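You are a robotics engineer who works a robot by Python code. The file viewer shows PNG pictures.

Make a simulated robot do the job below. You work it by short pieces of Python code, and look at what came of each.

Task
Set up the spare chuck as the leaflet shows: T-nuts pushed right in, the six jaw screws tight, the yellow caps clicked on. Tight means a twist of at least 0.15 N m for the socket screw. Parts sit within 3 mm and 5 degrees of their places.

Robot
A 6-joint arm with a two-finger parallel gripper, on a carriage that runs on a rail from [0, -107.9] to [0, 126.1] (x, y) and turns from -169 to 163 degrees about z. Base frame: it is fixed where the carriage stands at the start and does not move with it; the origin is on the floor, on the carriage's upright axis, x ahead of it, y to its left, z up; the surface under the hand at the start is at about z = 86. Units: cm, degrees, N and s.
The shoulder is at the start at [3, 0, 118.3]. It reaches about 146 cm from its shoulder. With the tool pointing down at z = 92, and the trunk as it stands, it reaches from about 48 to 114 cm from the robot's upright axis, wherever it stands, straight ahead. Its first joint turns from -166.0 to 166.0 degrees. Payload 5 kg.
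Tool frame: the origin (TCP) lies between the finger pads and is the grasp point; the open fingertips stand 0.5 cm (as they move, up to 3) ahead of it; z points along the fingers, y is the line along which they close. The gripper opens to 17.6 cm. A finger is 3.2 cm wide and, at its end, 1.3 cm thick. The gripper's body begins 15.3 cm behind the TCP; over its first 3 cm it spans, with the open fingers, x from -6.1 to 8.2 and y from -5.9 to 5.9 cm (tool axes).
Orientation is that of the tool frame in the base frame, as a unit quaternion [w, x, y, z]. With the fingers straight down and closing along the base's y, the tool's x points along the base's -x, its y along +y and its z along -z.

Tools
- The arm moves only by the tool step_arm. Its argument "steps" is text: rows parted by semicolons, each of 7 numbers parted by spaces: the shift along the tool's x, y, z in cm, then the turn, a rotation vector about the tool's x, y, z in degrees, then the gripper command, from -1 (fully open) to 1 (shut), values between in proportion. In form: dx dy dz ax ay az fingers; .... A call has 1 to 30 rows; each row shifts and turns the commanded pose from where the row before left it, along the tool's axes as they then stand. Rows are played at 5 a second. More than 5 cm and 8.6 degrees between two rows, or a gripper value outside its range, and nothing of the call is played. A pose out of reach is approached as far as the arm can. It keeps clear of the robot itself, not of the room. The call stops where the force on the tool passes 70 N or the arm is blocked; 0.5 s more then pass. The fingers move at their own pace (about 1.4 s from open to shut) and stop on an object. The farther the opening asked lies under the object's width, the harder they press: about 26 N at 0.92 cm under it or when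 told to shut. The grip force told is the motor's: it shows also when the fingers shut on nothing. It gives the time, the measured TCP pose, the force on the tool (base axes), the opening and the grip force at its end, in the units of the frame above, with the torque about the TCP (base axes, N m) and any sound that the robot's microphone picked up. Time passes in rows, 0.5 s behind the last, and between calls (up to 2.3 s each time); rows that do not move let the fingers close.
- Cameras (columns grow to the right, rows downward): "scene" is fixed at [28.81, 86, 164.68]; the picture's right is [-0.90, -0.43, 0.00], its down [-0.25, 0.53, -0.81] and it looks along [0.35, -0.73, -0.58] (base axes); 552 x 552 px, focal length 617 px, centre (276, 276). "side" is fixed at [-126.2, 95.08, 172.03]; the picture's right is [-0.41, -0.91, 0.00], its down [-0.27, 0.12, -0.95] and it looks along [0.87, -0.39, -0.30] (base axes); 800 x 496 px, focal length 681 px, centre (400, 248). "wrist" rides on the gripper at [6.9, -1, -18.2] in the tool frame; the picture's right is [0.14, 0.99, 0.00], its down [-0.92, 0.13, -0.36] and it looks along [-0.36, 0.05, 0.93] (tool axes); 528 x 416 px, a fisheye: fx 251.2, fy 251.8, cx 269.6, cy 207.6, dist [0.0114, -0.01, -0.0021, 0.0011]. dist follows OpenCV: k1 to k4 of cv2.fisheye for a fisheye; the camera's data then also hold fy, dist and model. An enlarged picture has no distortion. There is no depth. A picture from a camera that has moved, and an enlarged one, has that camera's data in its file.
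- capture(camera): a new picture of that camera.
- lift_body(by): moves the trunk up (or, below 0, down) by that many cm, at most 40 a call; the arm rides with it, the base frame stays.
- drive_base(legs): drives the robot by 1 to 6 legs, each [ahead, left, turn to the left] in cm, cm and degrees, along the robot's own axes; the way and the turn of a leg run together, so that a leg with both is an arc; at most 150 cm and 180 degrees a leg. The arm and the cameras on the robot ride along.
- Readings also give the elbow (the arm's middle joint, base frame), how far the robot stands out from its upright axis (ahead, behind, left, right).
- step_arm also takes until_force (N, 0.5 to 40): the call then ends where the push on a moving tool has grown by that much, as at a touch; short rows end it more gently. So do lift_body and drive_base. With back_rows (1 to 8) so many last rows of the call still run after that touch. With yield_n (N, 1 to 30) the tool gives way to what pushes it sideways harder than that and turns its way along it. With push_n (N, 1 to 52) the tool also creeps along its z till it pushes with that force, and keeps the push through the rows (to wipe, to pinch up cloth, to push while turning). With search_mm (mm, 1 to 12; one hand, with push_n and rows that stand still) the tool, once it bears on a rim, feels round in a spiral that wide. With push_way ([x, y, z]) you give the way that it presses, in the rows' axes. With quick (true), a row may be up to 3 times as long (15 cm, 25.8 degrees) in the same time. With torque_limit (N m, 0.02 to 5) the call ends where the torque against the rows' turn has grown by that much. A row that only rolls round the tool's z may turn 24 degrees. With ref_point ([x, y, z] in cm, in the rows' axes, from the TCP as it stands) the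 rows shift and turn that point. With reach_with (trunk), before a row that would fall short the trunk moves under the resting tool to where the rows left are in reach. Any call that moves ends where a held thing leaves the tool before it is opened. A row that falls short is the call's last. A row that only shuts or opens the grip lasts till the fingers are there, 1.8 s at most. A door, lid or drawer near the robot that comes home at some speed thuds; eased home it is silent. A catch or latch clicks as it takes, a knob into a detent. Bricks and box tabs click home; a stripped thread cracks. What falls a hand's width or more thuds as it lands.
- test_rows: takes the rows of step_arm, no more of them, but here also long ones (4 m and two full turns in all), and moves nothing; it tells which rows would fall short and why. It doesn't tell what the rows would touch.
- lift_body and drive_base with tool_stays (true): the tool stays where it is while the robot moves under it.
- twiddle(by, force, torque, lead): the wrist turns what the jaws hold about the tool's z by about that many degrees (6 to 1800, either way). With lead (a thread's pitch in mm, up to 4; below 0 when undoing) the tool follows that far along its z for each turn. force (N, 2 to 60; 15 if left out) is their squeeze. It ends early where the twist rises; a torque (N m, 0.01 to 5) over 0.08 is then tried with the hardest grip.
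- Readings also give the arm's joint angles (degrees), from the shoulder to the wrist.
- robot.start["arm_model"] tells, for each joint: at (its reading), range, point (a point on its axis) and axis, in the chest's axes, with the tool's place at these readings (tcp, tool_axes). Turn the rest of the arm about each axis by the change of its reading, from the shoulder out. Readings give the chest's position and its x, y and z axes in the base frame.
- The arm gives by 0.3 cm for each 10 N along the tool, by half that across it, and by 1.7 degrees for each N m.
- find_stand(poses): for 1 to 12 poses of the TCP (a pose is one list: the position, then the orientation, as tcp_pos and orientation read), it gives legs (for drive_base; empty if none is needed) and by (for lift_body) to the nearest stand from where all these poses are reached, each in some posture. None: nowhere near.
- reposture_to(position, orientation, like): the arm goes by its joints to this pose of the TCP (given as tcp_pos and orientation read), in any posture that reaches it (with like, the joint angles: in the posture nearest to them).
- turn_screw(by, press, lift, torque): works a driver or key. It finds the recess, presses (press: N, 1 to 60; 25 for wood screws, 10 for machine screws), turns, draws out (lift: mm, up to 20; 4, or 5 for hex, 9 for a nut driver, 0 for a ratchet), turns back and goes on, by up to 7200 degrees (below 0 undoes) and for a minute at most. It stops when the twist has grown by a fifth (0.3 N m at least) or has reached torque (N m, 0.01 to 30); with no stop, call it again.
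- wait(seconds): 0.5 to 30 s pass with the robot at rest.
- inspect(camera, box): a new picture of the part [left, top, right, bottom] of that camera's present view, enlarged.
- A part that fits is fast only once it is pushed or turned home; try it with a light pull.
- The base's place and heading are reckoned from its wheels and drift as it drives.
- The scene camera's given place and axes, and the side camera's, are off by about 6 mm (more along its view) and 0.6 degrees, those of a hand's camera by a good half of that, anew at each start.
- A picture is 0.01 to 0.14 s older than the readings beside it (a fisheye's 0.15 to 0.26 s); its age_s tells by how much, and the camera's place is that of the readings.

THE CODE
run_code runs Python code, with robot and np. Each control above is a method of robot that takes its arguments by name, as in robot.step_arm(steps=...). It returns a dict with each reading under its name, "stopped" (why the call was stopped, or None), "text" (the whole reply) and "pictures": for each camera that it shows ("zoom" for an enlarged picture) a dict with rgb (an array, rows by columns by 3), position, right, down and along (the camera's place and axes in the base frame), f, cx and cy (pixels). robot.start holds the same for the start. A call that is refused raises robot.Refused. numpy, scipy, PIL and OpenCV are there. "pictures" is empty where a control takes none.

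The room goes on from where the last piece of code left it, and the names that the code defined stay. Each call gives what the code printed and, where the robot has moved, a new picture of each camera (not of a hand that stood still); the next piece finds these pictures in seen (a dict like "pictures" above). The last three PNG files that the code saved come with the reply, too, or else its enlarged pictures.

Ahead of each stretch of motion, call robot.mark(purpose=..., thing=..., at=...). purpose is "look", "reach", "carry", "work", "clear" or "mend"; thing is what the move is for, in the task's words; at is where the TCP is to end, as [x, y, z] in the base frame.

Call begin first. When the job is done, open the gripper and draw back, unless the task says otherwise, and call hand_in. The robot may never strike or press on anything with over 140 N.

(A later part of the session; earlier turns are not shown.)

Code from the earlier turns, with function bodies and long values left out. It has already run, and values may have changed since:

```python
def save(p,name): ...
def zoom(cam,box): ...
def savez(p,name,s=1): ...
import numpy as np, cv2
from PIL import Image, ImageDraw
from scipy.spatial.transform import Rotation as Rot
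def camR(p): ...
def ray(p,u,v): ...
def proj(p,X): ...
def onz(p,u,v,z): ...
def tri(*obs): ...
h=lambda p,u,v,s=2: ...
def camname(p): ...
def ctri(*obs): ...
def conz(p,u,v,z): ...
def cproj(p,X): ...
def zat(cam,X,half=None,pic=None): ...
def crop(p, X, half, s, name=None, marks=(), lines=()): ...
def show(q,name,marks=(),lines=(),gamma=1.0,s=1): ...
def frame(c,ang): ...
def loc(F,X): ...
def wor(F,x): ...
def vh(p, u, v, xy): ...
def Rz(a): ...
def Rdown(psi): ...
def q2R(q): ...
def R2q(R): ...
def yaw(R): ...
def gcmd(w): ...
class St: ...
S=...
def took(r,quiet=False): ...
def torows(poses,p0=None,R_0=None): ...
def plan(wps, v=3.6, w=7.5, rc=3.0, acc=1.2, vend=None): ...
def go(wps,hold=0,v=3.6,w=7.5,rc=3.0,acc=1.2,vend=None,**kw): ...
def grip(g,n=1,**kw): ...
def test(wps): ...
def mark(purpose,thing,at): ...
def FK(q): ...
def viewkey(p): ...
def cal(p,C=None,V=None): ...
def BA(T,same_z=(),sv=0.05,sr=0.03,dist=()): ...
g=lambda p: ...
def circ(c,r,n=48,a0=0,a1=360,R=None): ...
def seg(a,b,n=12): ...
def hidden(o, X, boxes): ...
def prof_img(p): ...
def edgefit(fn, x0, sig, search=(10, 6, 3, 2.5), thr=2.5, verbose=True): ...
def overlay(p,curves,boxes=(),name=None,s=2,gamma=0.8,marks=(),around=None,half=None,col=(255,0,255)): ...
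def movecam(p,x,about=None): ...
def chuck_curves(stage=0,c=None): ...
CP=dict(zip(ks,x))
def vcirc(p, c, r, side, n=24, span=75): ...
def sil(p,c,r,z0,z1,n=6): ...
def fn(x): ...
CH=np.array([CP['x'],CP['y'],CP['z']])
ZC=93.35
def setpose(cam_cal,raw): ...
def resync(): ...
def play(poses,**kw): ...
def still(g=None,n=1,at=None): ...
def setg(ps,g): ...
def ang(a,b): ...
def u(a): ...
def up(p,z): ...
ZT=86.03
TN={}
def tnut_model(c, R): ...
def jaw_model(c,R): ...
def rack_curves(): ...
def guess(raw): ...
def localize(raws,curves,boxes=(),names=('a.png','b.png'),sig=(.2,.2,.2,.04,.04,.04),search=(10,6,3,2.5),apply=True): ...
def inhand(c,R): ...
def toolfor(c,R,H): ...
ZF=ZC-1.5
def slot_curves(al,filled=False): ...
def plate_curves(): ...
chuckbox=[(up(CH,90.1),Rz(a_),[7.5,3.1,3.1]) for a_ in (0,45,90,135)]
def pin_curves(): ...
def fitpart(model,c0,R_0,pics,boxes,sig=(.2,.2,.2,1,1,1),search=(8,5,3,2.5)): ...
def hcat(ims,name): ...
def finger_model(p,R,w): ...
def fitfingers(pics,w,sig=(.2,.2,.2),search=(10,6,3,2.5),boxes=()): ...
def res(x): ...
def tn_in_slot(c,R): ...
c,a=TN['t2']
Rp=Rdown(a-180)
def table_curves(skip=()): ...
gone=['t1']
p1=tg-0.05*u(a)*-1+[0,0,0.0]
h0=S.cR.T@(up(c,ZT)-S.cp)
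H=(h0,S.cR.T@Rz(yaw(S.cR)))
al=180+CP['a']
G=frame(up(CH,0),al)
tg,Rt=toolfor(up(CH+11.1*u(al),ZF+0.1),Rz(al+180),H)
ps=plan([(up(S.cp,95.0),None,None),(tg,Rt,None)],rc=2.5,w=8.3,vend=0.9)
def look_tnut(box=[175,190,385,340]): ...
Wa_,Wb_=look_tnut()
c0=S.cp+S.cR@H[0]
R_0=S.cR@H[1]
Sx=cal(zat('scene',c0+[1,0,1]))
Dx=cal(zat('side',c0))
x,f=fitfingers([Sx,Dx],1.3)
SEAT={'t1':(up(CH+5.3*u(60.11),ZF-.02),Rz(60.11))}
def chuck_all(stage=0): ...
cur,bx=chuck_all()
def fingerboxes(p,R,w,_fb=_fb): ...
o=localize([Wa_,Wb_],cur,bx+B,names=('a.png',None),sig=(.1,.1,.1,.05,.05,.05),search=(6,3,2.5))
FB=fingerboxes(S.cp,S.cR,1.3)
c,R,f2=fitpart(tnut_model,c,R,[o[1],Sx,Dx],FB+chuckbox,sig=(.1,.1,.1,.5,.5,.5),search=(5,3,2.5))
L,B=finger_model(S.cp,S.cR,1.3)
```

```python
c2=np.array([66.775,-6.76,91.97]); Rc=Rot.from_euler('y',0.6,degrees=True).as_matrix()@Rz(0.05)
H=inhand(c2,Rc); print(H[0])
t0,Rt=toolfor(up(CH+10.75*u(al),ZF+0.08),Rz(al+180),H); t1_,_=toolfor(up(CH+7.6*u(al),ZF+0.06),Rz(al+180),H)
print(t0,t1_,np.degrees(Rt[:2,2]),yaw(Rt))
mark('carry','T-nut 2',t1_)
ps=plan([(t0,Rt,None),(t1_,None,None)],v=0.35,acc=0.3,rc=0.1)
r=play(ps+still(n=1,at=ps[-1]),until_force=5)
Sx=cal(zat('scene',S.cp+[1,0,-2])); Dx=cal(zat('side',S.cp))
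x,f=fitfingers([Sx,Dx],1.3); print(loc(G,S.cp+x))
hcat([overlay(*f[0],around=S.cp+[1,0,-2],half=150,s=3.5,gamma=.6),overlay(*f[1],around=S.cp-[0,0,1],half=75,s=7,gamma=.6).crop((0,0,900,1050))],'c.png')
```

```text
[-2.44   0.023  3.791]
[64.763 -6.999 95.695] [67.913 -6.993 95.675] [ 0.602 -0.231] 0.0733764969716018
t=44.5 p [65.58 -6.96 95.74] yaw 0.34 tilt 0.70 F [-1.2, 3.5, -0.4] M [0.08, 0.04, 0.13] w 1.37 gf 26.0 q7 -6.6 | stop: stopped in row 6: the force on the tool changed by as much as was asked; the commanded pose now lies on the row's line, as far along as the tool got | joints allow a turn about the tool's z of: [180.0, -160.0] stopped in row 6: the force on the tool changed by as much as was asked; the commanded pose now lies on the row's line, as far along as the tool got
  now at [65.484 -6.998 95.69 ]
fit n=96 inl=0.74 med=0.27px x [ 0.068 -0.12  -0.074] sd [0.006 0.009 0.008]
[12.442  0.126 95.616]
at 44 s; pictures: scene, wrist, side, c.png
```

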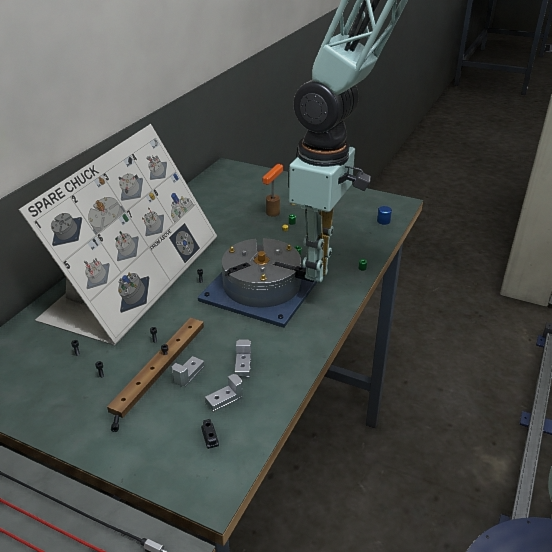

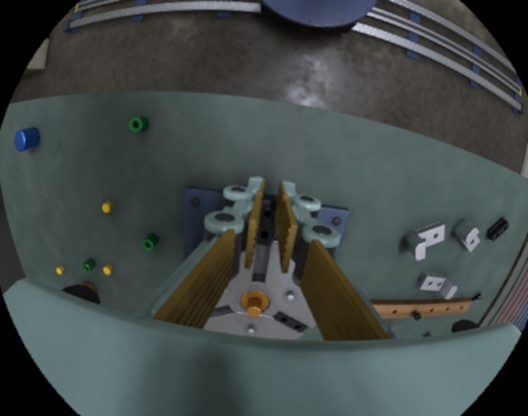

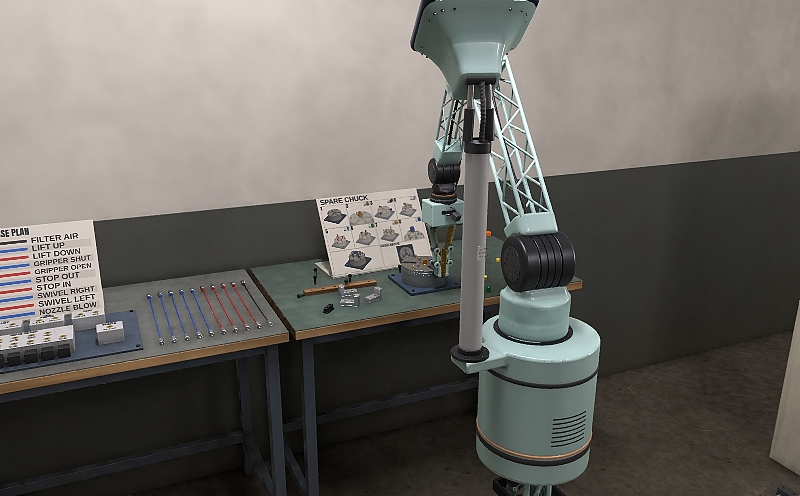

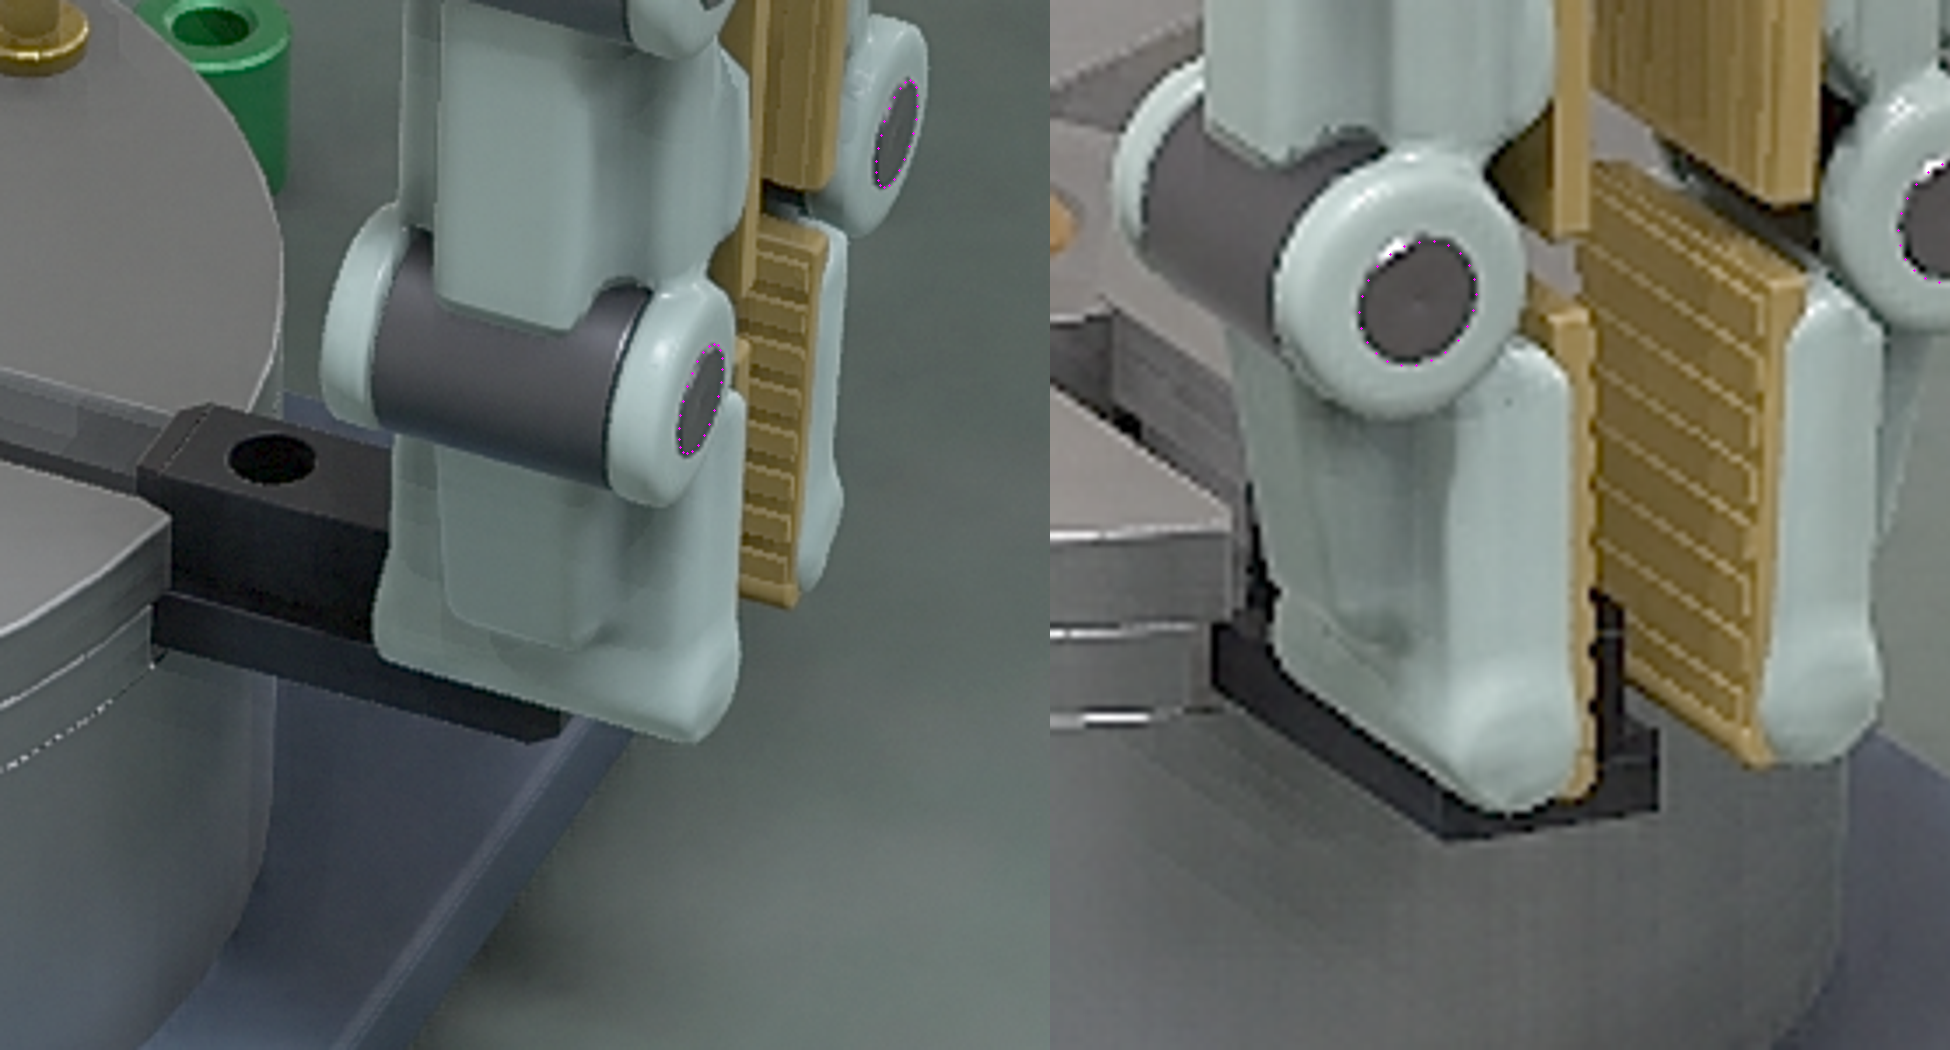

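```python
S.cp=S.cp+x*[1,1,0.5]
r0=loc(G,S.cp)[0]
t0=wor(G,[r0-0.15,-0.02,S.cp[2]+0.01]); t1_=wor(G,[10.05,-0.02,S.cp[2]+0.01])
ps=[(t0,Rt,1.0)]; S_cp=S.cp.copy(); S.cp=t0; ps+=plan([(t1_,None,None)],v=0.35,acc=0.3); S.cp=S_cp
r=play(ps+still(n=1,at=ps[-1]),until_force=6)
Sx=cal(zat('scene',S.cp+[1,0,-2])); Dx=cal(zat('side',S.cp))
x,f=fitfingers([Sx,Dx],1.3); print(loc(G,S.cp+x))
hcat([overlay(*f[0],around=S.cp+[1,0,-2],half=150,s=3.5,gamma=.6),overlay(*f[1],around=S.cp-[0,0,1],half=75,s=7,gamma=.6).crop((0,0,900,1050))],'c.png')
```

```text
t=46.7 p [67.96 -6.87 95.62] yaw 0.11 tilt 0.57 F [-0.8, 2.1, -3.4] M [0.05, 0.08, 0.06] w 1.37 gf 25.5 q7 -5.7 | stop: None | joints allow a turn about the tool's z of: [180.0, -160.0]
fit n=96 inl=0.74 med=0.43px x [-0.14  -0.002  0.009] sd [0.006 0.009 0.008]
[10.19  -0.019 95.673]
at 47 s; pictures: scene, wrist, side, c.png
```

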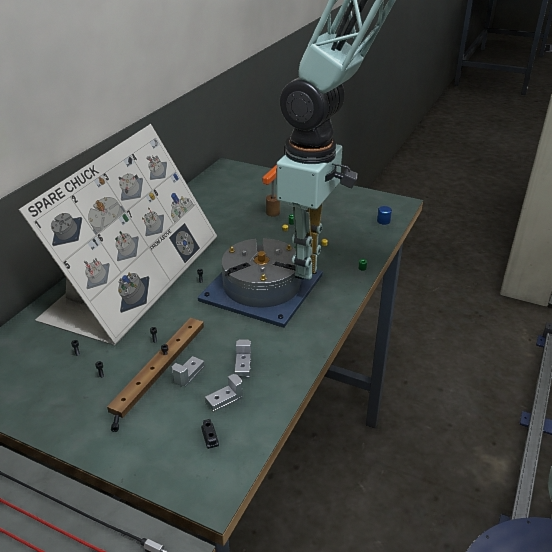

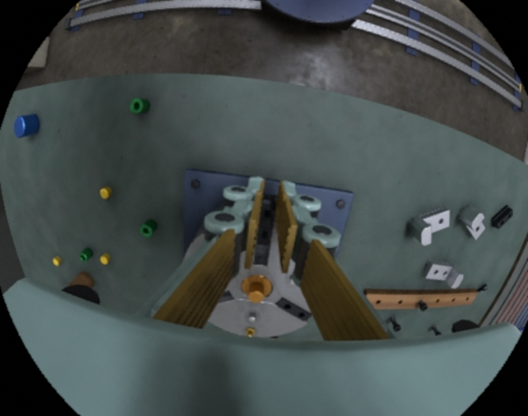

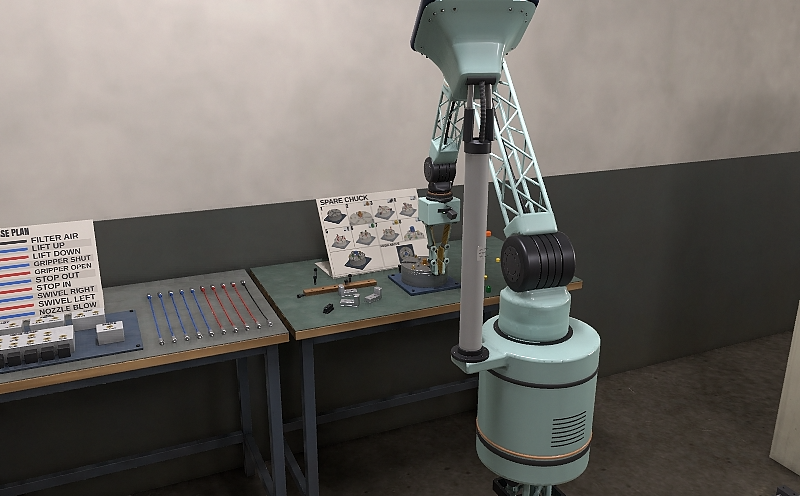

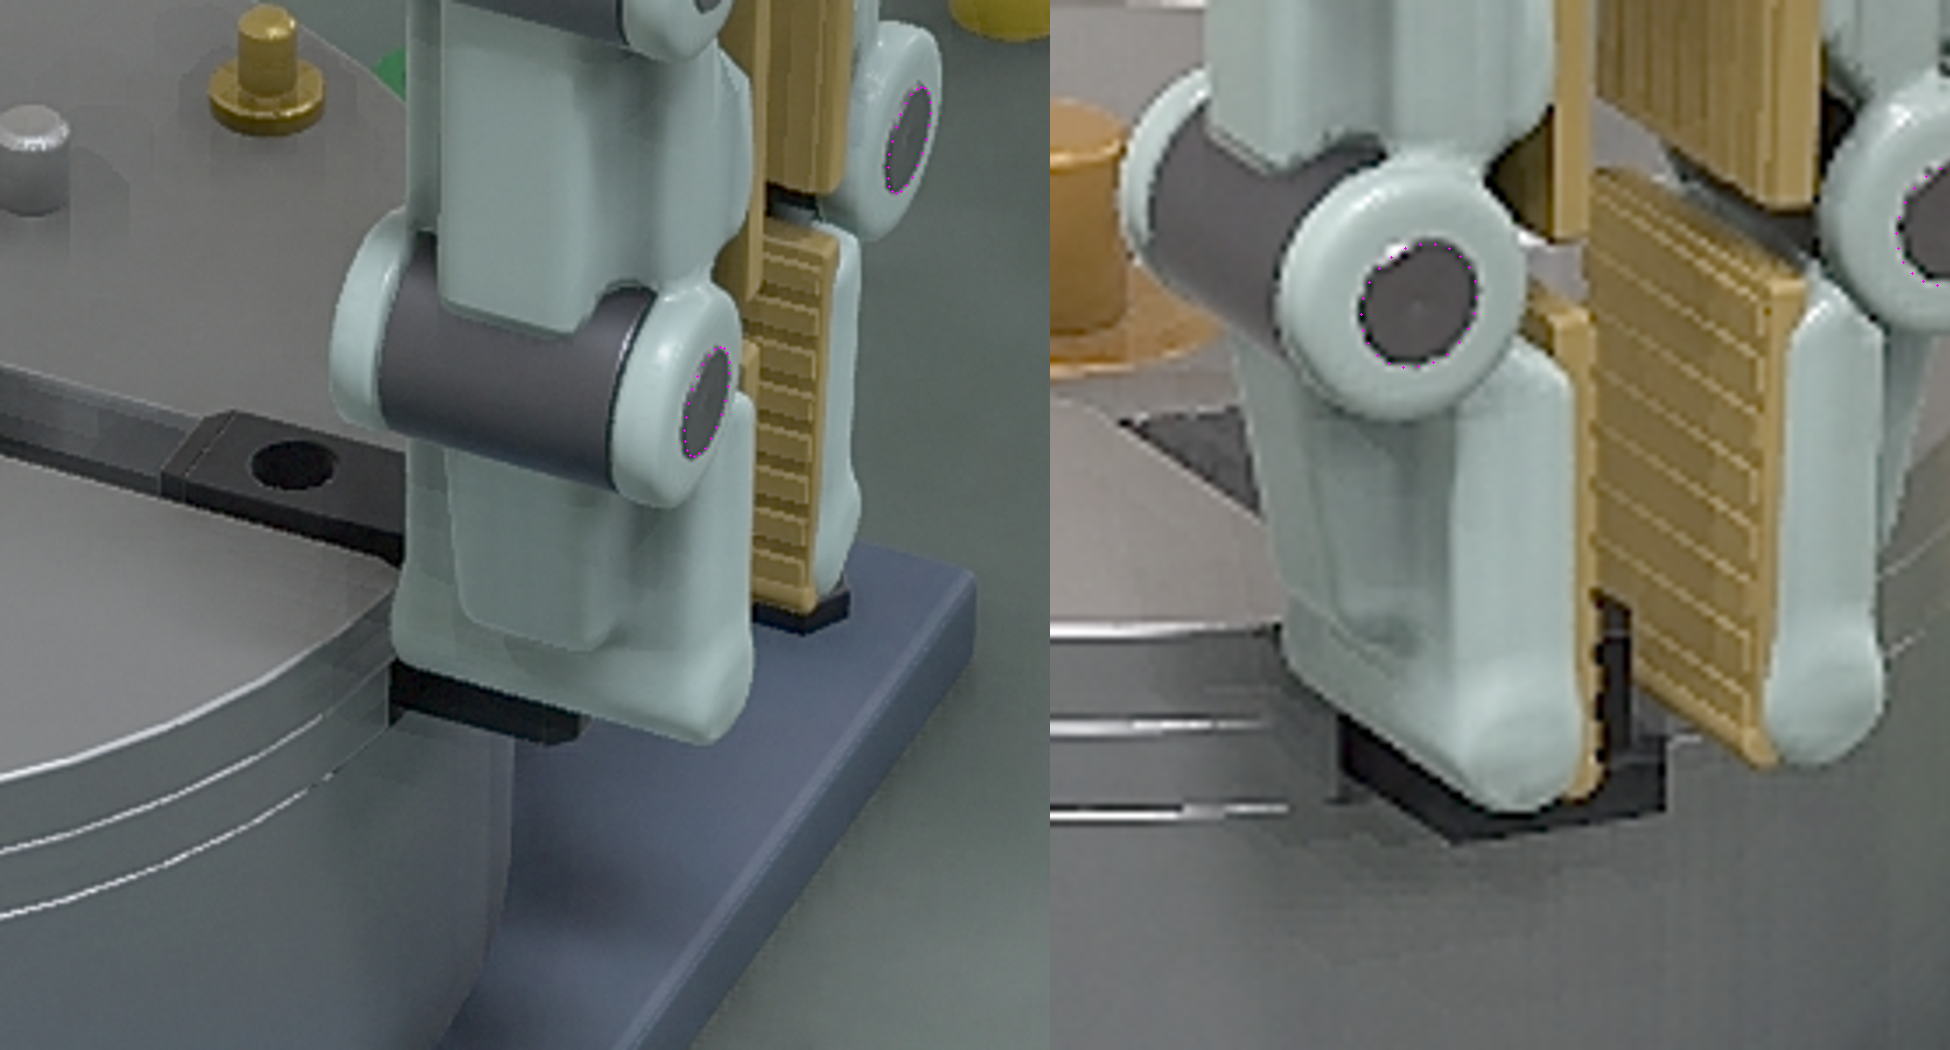

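```python
S.cp=S.cp+[-0.1,-0.03,0.05]
Rl=Rdown(al-180); wo=3.6; lat=-(wo/2+0.63); z=95.66
mark('work','T-nut 2',wor(G,[9.15,lat,z]))
r0=loc(G,S.cp)[0]
ps=still(g=gcmd(wo)); S.g=gcmd(wo)
ps+=plan([(wor(G,[12.35,-0.25,z]),Rl,None),(wor(G,[12.35,lat+0.3,z]),None,None),(wor(G,[11.9,lat,z]),None,None)],v=1.0,acc=0.6,rc=0.4)
r=play(ps+still(n=2,at=ps[-1]))
Sx=cal(zat('scene',S.cp+[1,0,-2])); Dx=cal(zat('side',S.cp))
x,f=fitfingers([Sx,Dx],r['width']); print(loc(G,S.cp+x),lat)
hcat([overlay(*f[0],around=S.cp+[1,0,-2],half=170,s=3,gamma=.6),overlay(*f[1],around=S.cp-[0,0,1],half=100,s=5,gamma=.6)],'c.png')
Wa_=zoom('wrist',[175,160,385,340]); savez(Wa_,'a.png',2)
```

```text
t=49.1 p [66.2  -4.55 95.64] yaw 0.11 tilt 0.11 F [0.0, -0.2, -0.7] M [-0.01, -0.05, 0.02] w 3.6 gf 0.1 q7 -4.2 | stop: None | mean force: [0.06, -0.23, -0.11] joints allow a turn about the tool's z of: [170.0, -160.0]
fit n=96 inl=0.73 med=0.49px x [ 0.016 -0.101 -0.263] sd [0.006 0.009 0.008]
[11.884 -2.329 95.397] -2.43
at 49 s; pictures: scene, wrist, side, a.png
```

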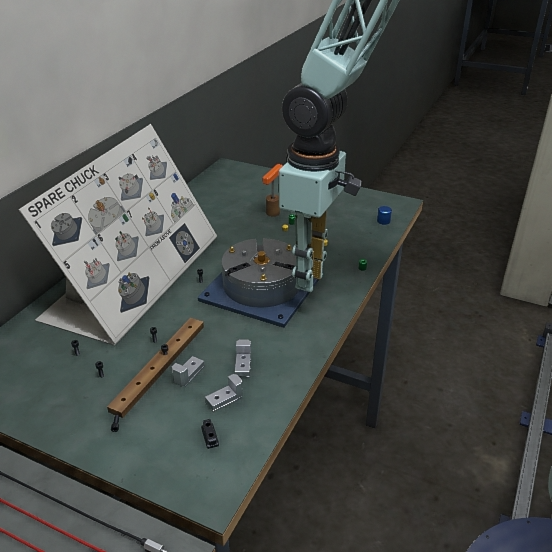

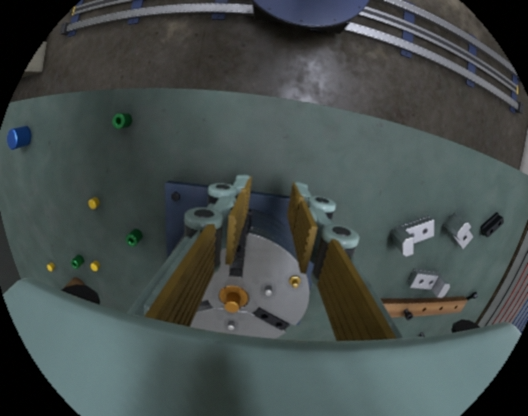

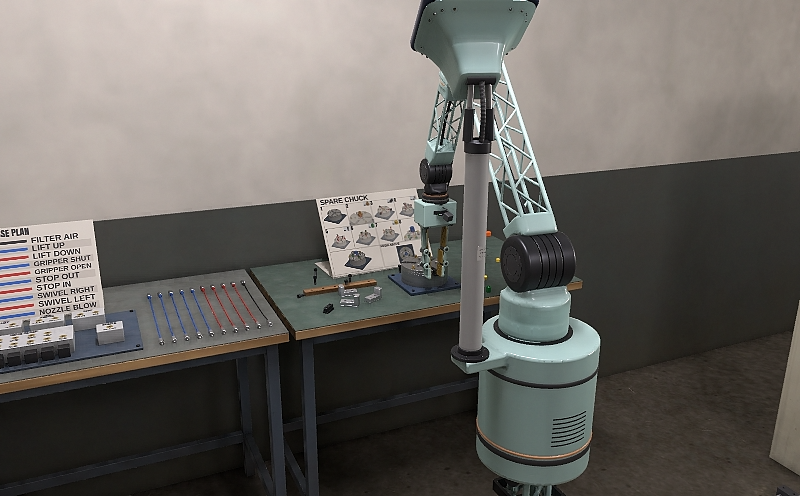

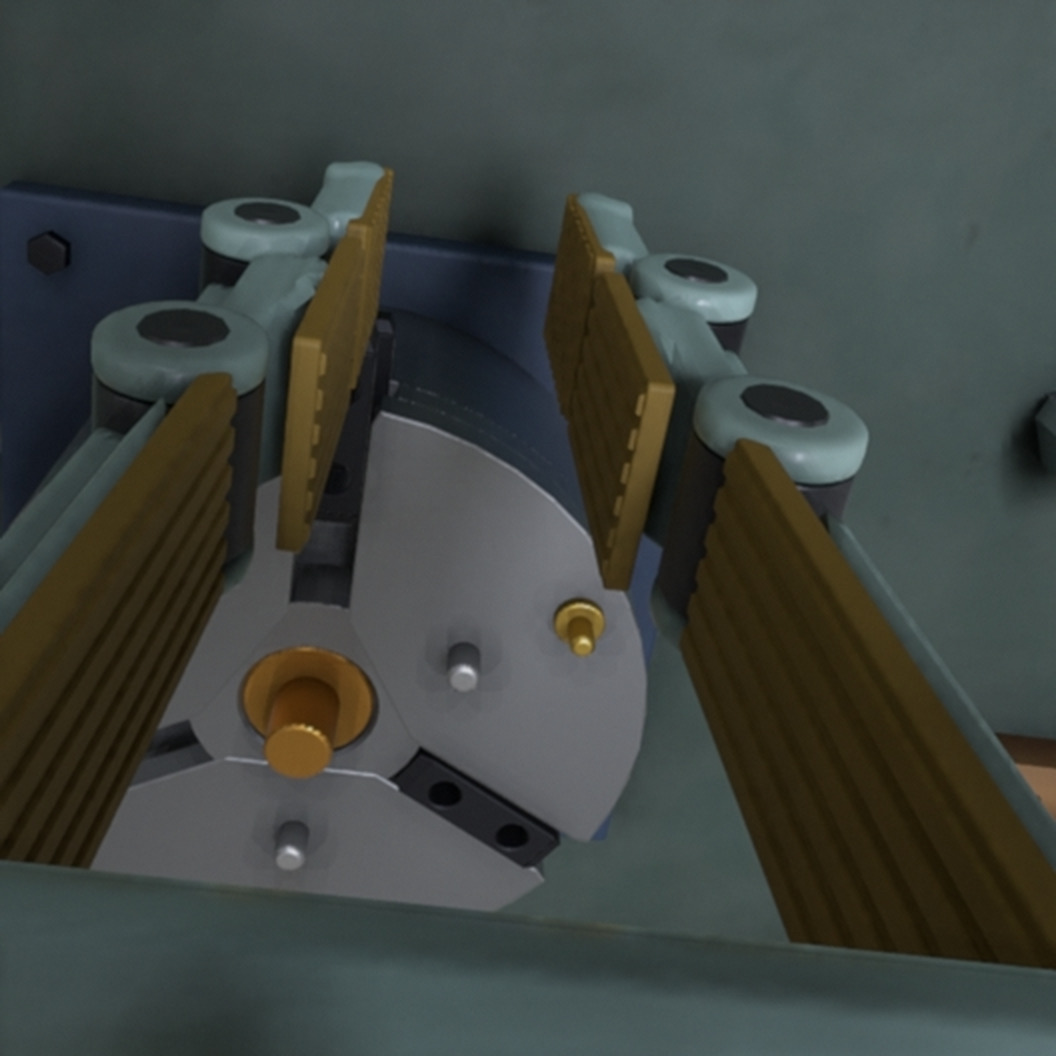

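```python
def tipz(w): return 2.7+0.135*(min(w,4)-1.56)
def finger_model(p,R,w):
    L=[]; Ry=R@np.array([[0,0,1],[0,1,0],[-1,0,0.]]); dz=tipz(w)-2.7
    for s in (-1,1):
        for sx in (-1,1): L.append(circ(p+R@np.array([sx*1.67,s*(w/2+1.775),-1.8+dz]),0.52,24,R=Ry))
    B=[(p+R@np.array([0,s*(w/2+1.775),-1.8+dz]),R,[1.6,0.8,0.8]) for s in (-1,1)]+[(p+R@np.array([0,s*(w/2+0.6),-3+dz]),R,[1.55,0.6,5.6]) for s in (-1,1)]
    return L,B
z=95.92
ps=[(wor(G,[rr_,lat-0.02,z]),Rl,S.g) for rr_ in (11.65,11.25,10.8,10.35,10.0,9.7,9.45,9.25,9.1,8.95,8.8)]
r=play(ps,until_force=6)
Sx=cal(zat('scene',S.cp+[2,-2,-2])); Dx=cal(zat('side',S.cp))
x,f=fitfingers([Sx,Dx],r['width']); print(loc(G,S.cp+x),lat)
c,R,f2=fitpart(tn_in_slot,up(CH+(loc(G,S.cp+x)[0]-3.87)*u(al),ZF-.02),Rz(al),[Sx,Dx],fingerboxes(S.cp,S.cR,3.6),sig=(.2,.05,.02,.1,.1,.5)); print(loc(G,c))
hcat([overlay(*f2[0],around=c+[-1,0,2],half=170,s=3,gamma=.6),overlay(*f[1],around=S.cp-[0,0,1],half=100,s=5,gamma=.6)],'c.png')
```

```text
t=51.8 p [68.8  -4.61 95.99] yaw -0.00 tilt 0.34 F [-0.2, 0.0, 0.0] M [-0.01, 0.02, 0.02] w 3.6 gf 0.0 q7 -3.9 | stop: stopped in row 11: the force on the tool changed by as much as was asked; the commanded pose now lies on the row's line, as far along as the tool got | joints allow a turn about the tool's z of: [170.0, -170.0] stopped in row 11: the force on the tool changed by as much as was asked; the commanded pose now lies on the row's line, as far along as the tool got
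  now at [68.705 -4.536 95.92 ]
fit n=96 inl=0.72 med=0.45px x [ 0.034 -0.039  0.101] sd [0.006 0.01  0.008]
[ 9.25  -2.411 96.021] -2.43
fit n=104 inl=0.76 med=0.19px x [ 0.117 -0.017 -0.008 -0.004 -0.019  0.448] sd [0.012 0.013 0.008 0.099 0.093 0.319]
part at [72.73  -6.995 91.822] axis -179.44 lean [-0.019  0.004]
[ 5.263  0.017 91.822]
at 52 s; pictures: scene, wrist, side
```

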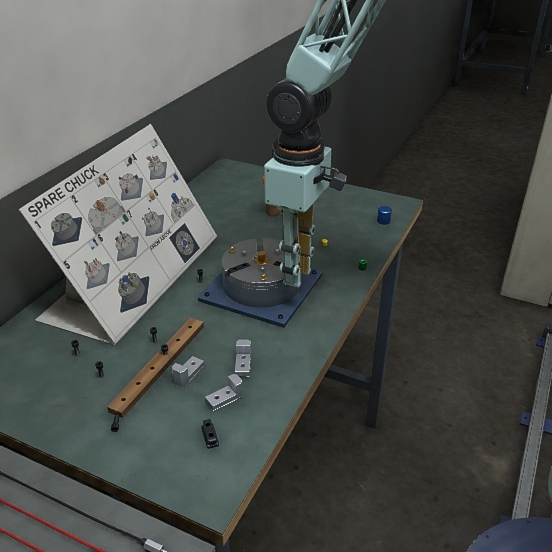

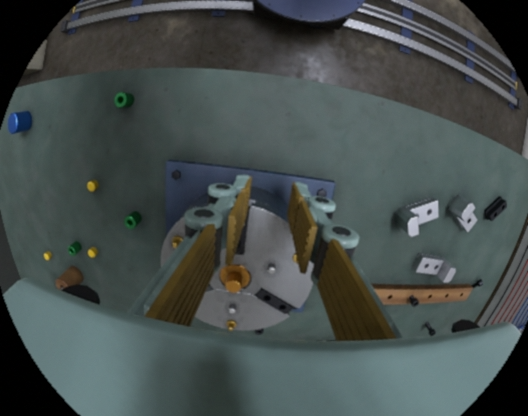

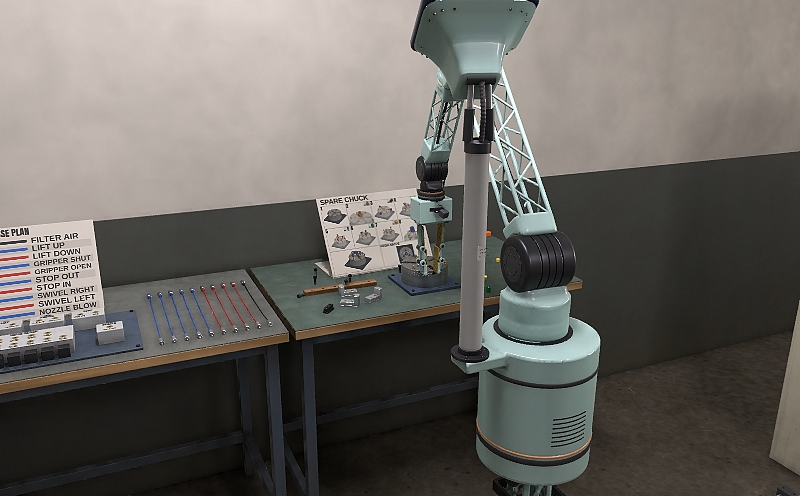

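```python
SEAT['t2']=(up(CH+5.265*u(al),ZF-.025),Rz(al)); gone.append('t2')
S.cp=S.cp+[0.03,-0.02,0.05]
c,a=TN['t3']; Rp=Rdown(a-180)
tg=up(c-2.35*u(a),ZT+0.78+tipz(2.5))
mark('reach','T-nut 3',tg)
ps=plan([(S.cp+[-1.6,0,0.6],None,None),(S.cp+[-2.5,2.5,1.5],None,None),(up(tg,96.0)+(S.cp-tg)*[0.04,0.04,0],Rp,gcmd(2.5)),(up(tg,93),None,None),(tg,None,None)],rc=1.2,vend=0.9,w=8.3)
print(len(ps))
r=play(ps+still(n=2,at=ps[-1]))
Wa_=zoom('wrist',[150,110,440,340]); Wb_=zoom('wrist',[228,125,318,215])
o=localize([Wa_,Wb_],*table_curves(gone)); print(tg-S.cp)
```

```text
16
t=55.5 p [68.95 30.92 89.6 ] yaw -46.26 tilt 0.16 F [0.2, 0.7, -0.2] M [0.0, 0.03, -0.02] w 2.49 gf 0.0 q7 70.8 | stop: None | mean force: [-0.08, 0.11, -0.68] joints allow a turn about the tool's z of: [100.0, -240.0]
fit n=547 inl=0.64 med=0.50px x [-0.057 -0.01  -0.082  0.021  0.01   0.012] sd [0.012 0.013 0.014 0.036 0.034 0.021]
pose [68.804 30.848 89.555] was [68.861 30.858 89.637] off to reading [-0.146 -0.072 -0.045] yaw -46.23 tilt [-0.059  0.22 ]
[0.057 0.01  0.082]
at 55 s; pictures: scene, wrist, side, a.png, b.png
```

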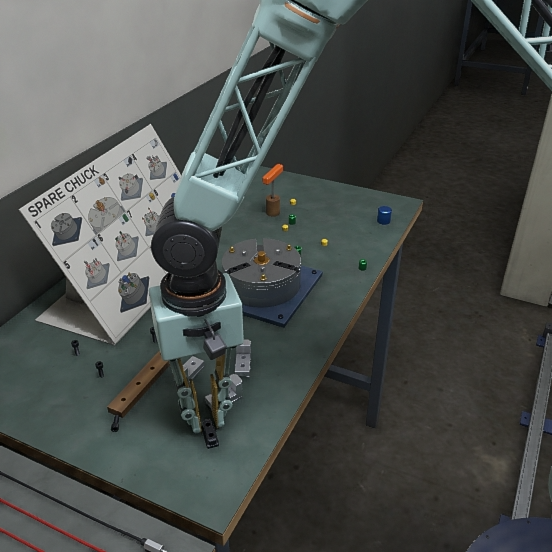

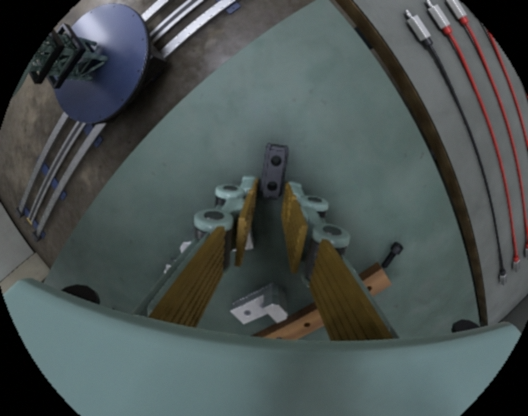

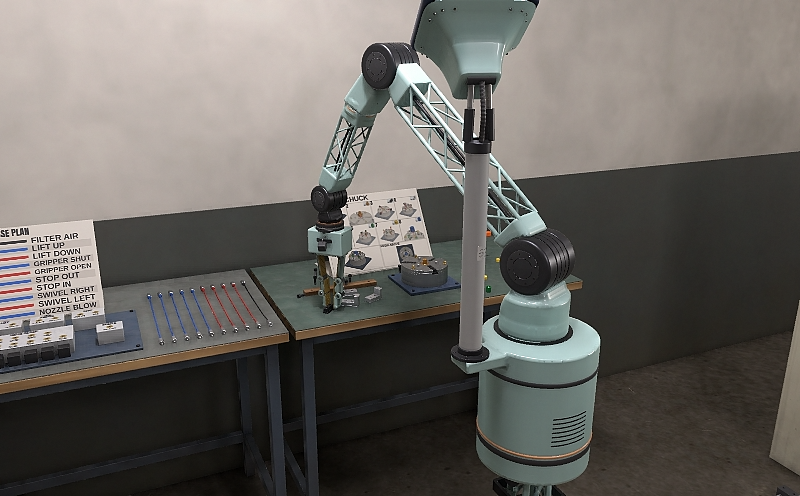

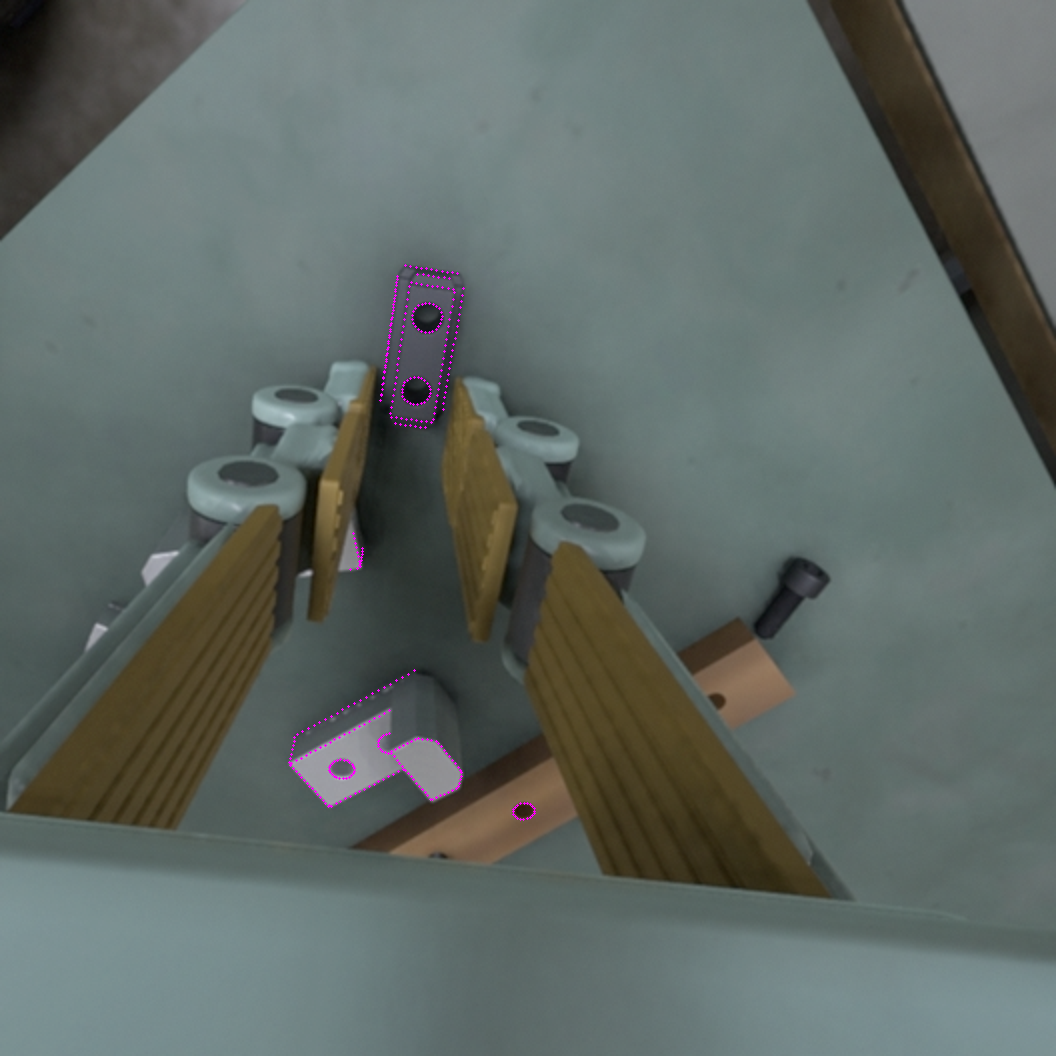

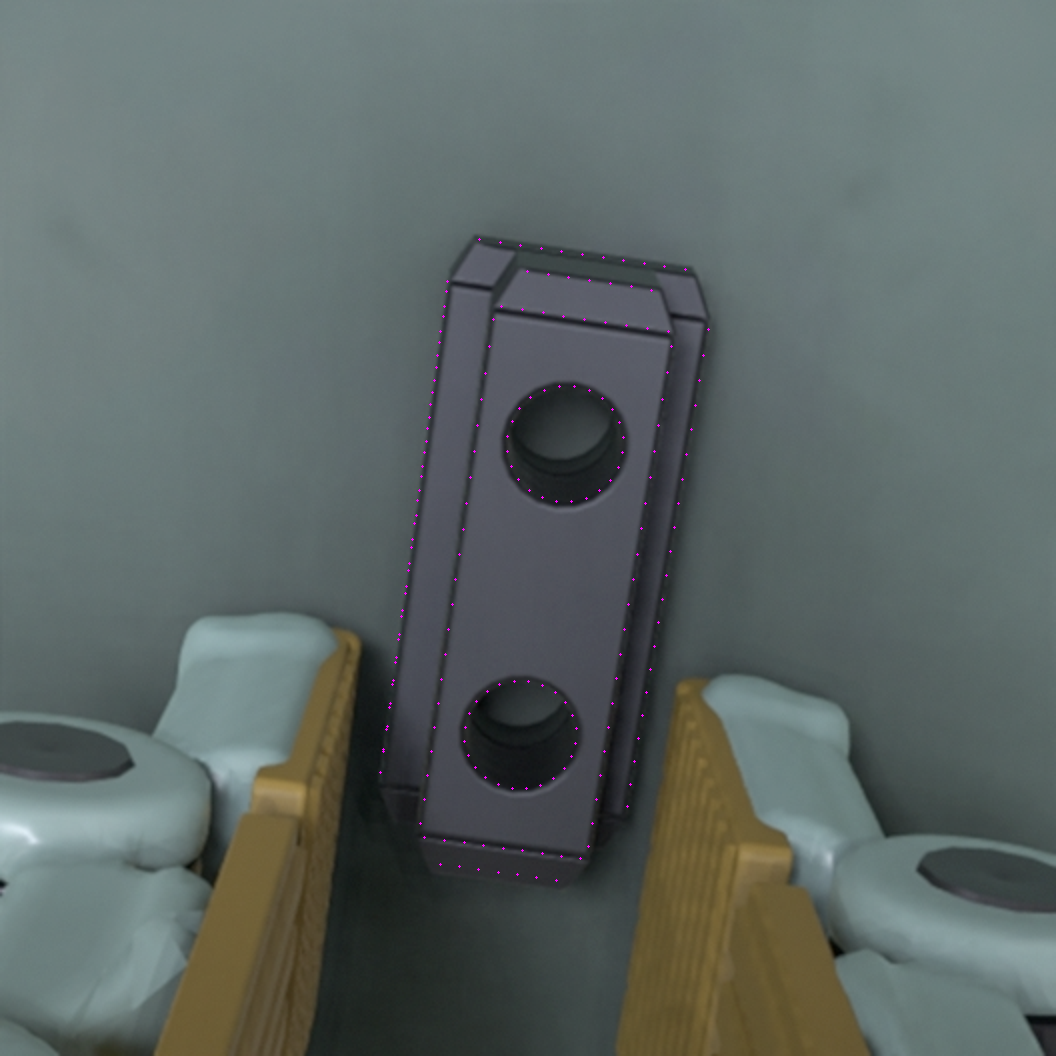

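```python
grip(1.0)
h0=S.cR.T@(up(c,ZT)-S.cp); h0[1]=0; print(h0)
H=(h0,np.diag([1.,-1,-1]))
al=-60+CP['a']; G=frame(up(CH,0),al)
tg,Rt=toolfor(up(CH+11.1*u(al),ZF+0.1),Rz(al+180),H); print(tg,yaw(Rt))
mark('carry','T-nut 3',tg)
ps=plan([(up(S.cp,97.0),None,None),(np.array([75.5,10,100.3]),None,None),(up(tg+0.5*u(al),100.3),Rt,None),(tg,None,None)],rc=2.0,w=8.3,v=4.2,vend=0.9)
r=play(ps+still(n=3,at=ps[-1]))
Wa_=zoom('wrist',[185,0,395,200]); Wb_=zoom('wrist',[232,100,322,190])
cur,bx=chuck_all()
o=localize([Wa_,Wb_],cur,bx,names=('a.png',None),sig=(.2,.2,.2,.07,.07,.07))
c0=S.cp+S.cR@H[0]; R_0=S.cR@H[1]; print('expected',loc(G,c0))
Sx=cal(zat('scene',c0+[0,0,1.5])); Dx=cal(zat('side',c0+[0,0,1.5]))
x,f=fitfingers([Sx],1.3,sig=(.05,.05,.2))
FB=fingerboxes(S.cp,S.cR,1.3)
c,R,f2=fitpart(tnut_model,c0,R_0,[o[1],Sx],FB+[(up(CH,90.2),Rz(a_),[7.9,2.2,3.15]) for a_ in range(0,180,30)],sig=(.1,.1,.1,.5,.5,.5)); print(loc(G,c),np.degrees(Rz(al).T@R[:,2]))
overlay(f2[0][0],f2[0][1]+cur,f2[0][2][:-6],name='b.png')
overlay(Sx,f2[1][1]+f[0][1],f2[1][2][:2]+f[0][2],around=c+[0,0,2],half=150,s=3.5,name='c.png')
```

```text
t=56.4 p [68.94 30.93 89.6 ] yaw -46.26 tilt 0.26 F [0.3, -0.8, 0.7] M [0.02, 0.0, -0.01] w 1.36 gf 25.1 q7 70.8 | stop: None | mean force: [-0.07, 0.39, -0.09] joints allow a turn about the tool's z of: [100.0, -240.0]
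[2.306 0.    3.533]
[ 84.718 -18.565  95.483] -59.89
t=61.1 p [ 84.77 -18.51  95.95] yaw -59.84 tilt 0.36 F [-0.2, 0.9, 0.0] M [0.01, 0.0, 0.0] w 1.36 gf 25.8 q7 47.4 | stop: None | mean force: [0.02, 0.01, -0.75] joints allow a turn about the tool's z of: [120.0, -220.0]
fit n=515 inl=0.60 med=0.56px x [ 0.038 -0.007  0.325  0.099  0.02   0.098] sd [0.019 0.018 0.008 0.049 0.049 0.017]
pose [ 84.756 -18.571  95.809] was [ 84.718 -18.565  95.483] off to reading [-0.014 -0.061 -0.141] yaw -59.91 tilt [ 0.172 -0.266]
expected [11.145  0.032 92.263]
fit n=48 inl=0.69 med=0.32px x [-0.001  0.023 -0.06 ] sd [0.024 0.043 0.029]
fit n=304 inl=0.66 med=0.50px x [-0.042  0.127 -0.032  0.621  0.365 -0.47 ] sd [0.002 0.003 0.005 0.1   0.098 0.079]
part at [ 83.569 -16.466  92.23 ] axis 119.62 lean [ 0.193 -0.355]
[11.014  0.059 92.23 ] [ 0.404 -0.011 57.294]
at 61 s; pictures: scene, wrist, side, a.png, b.png, c.png
```

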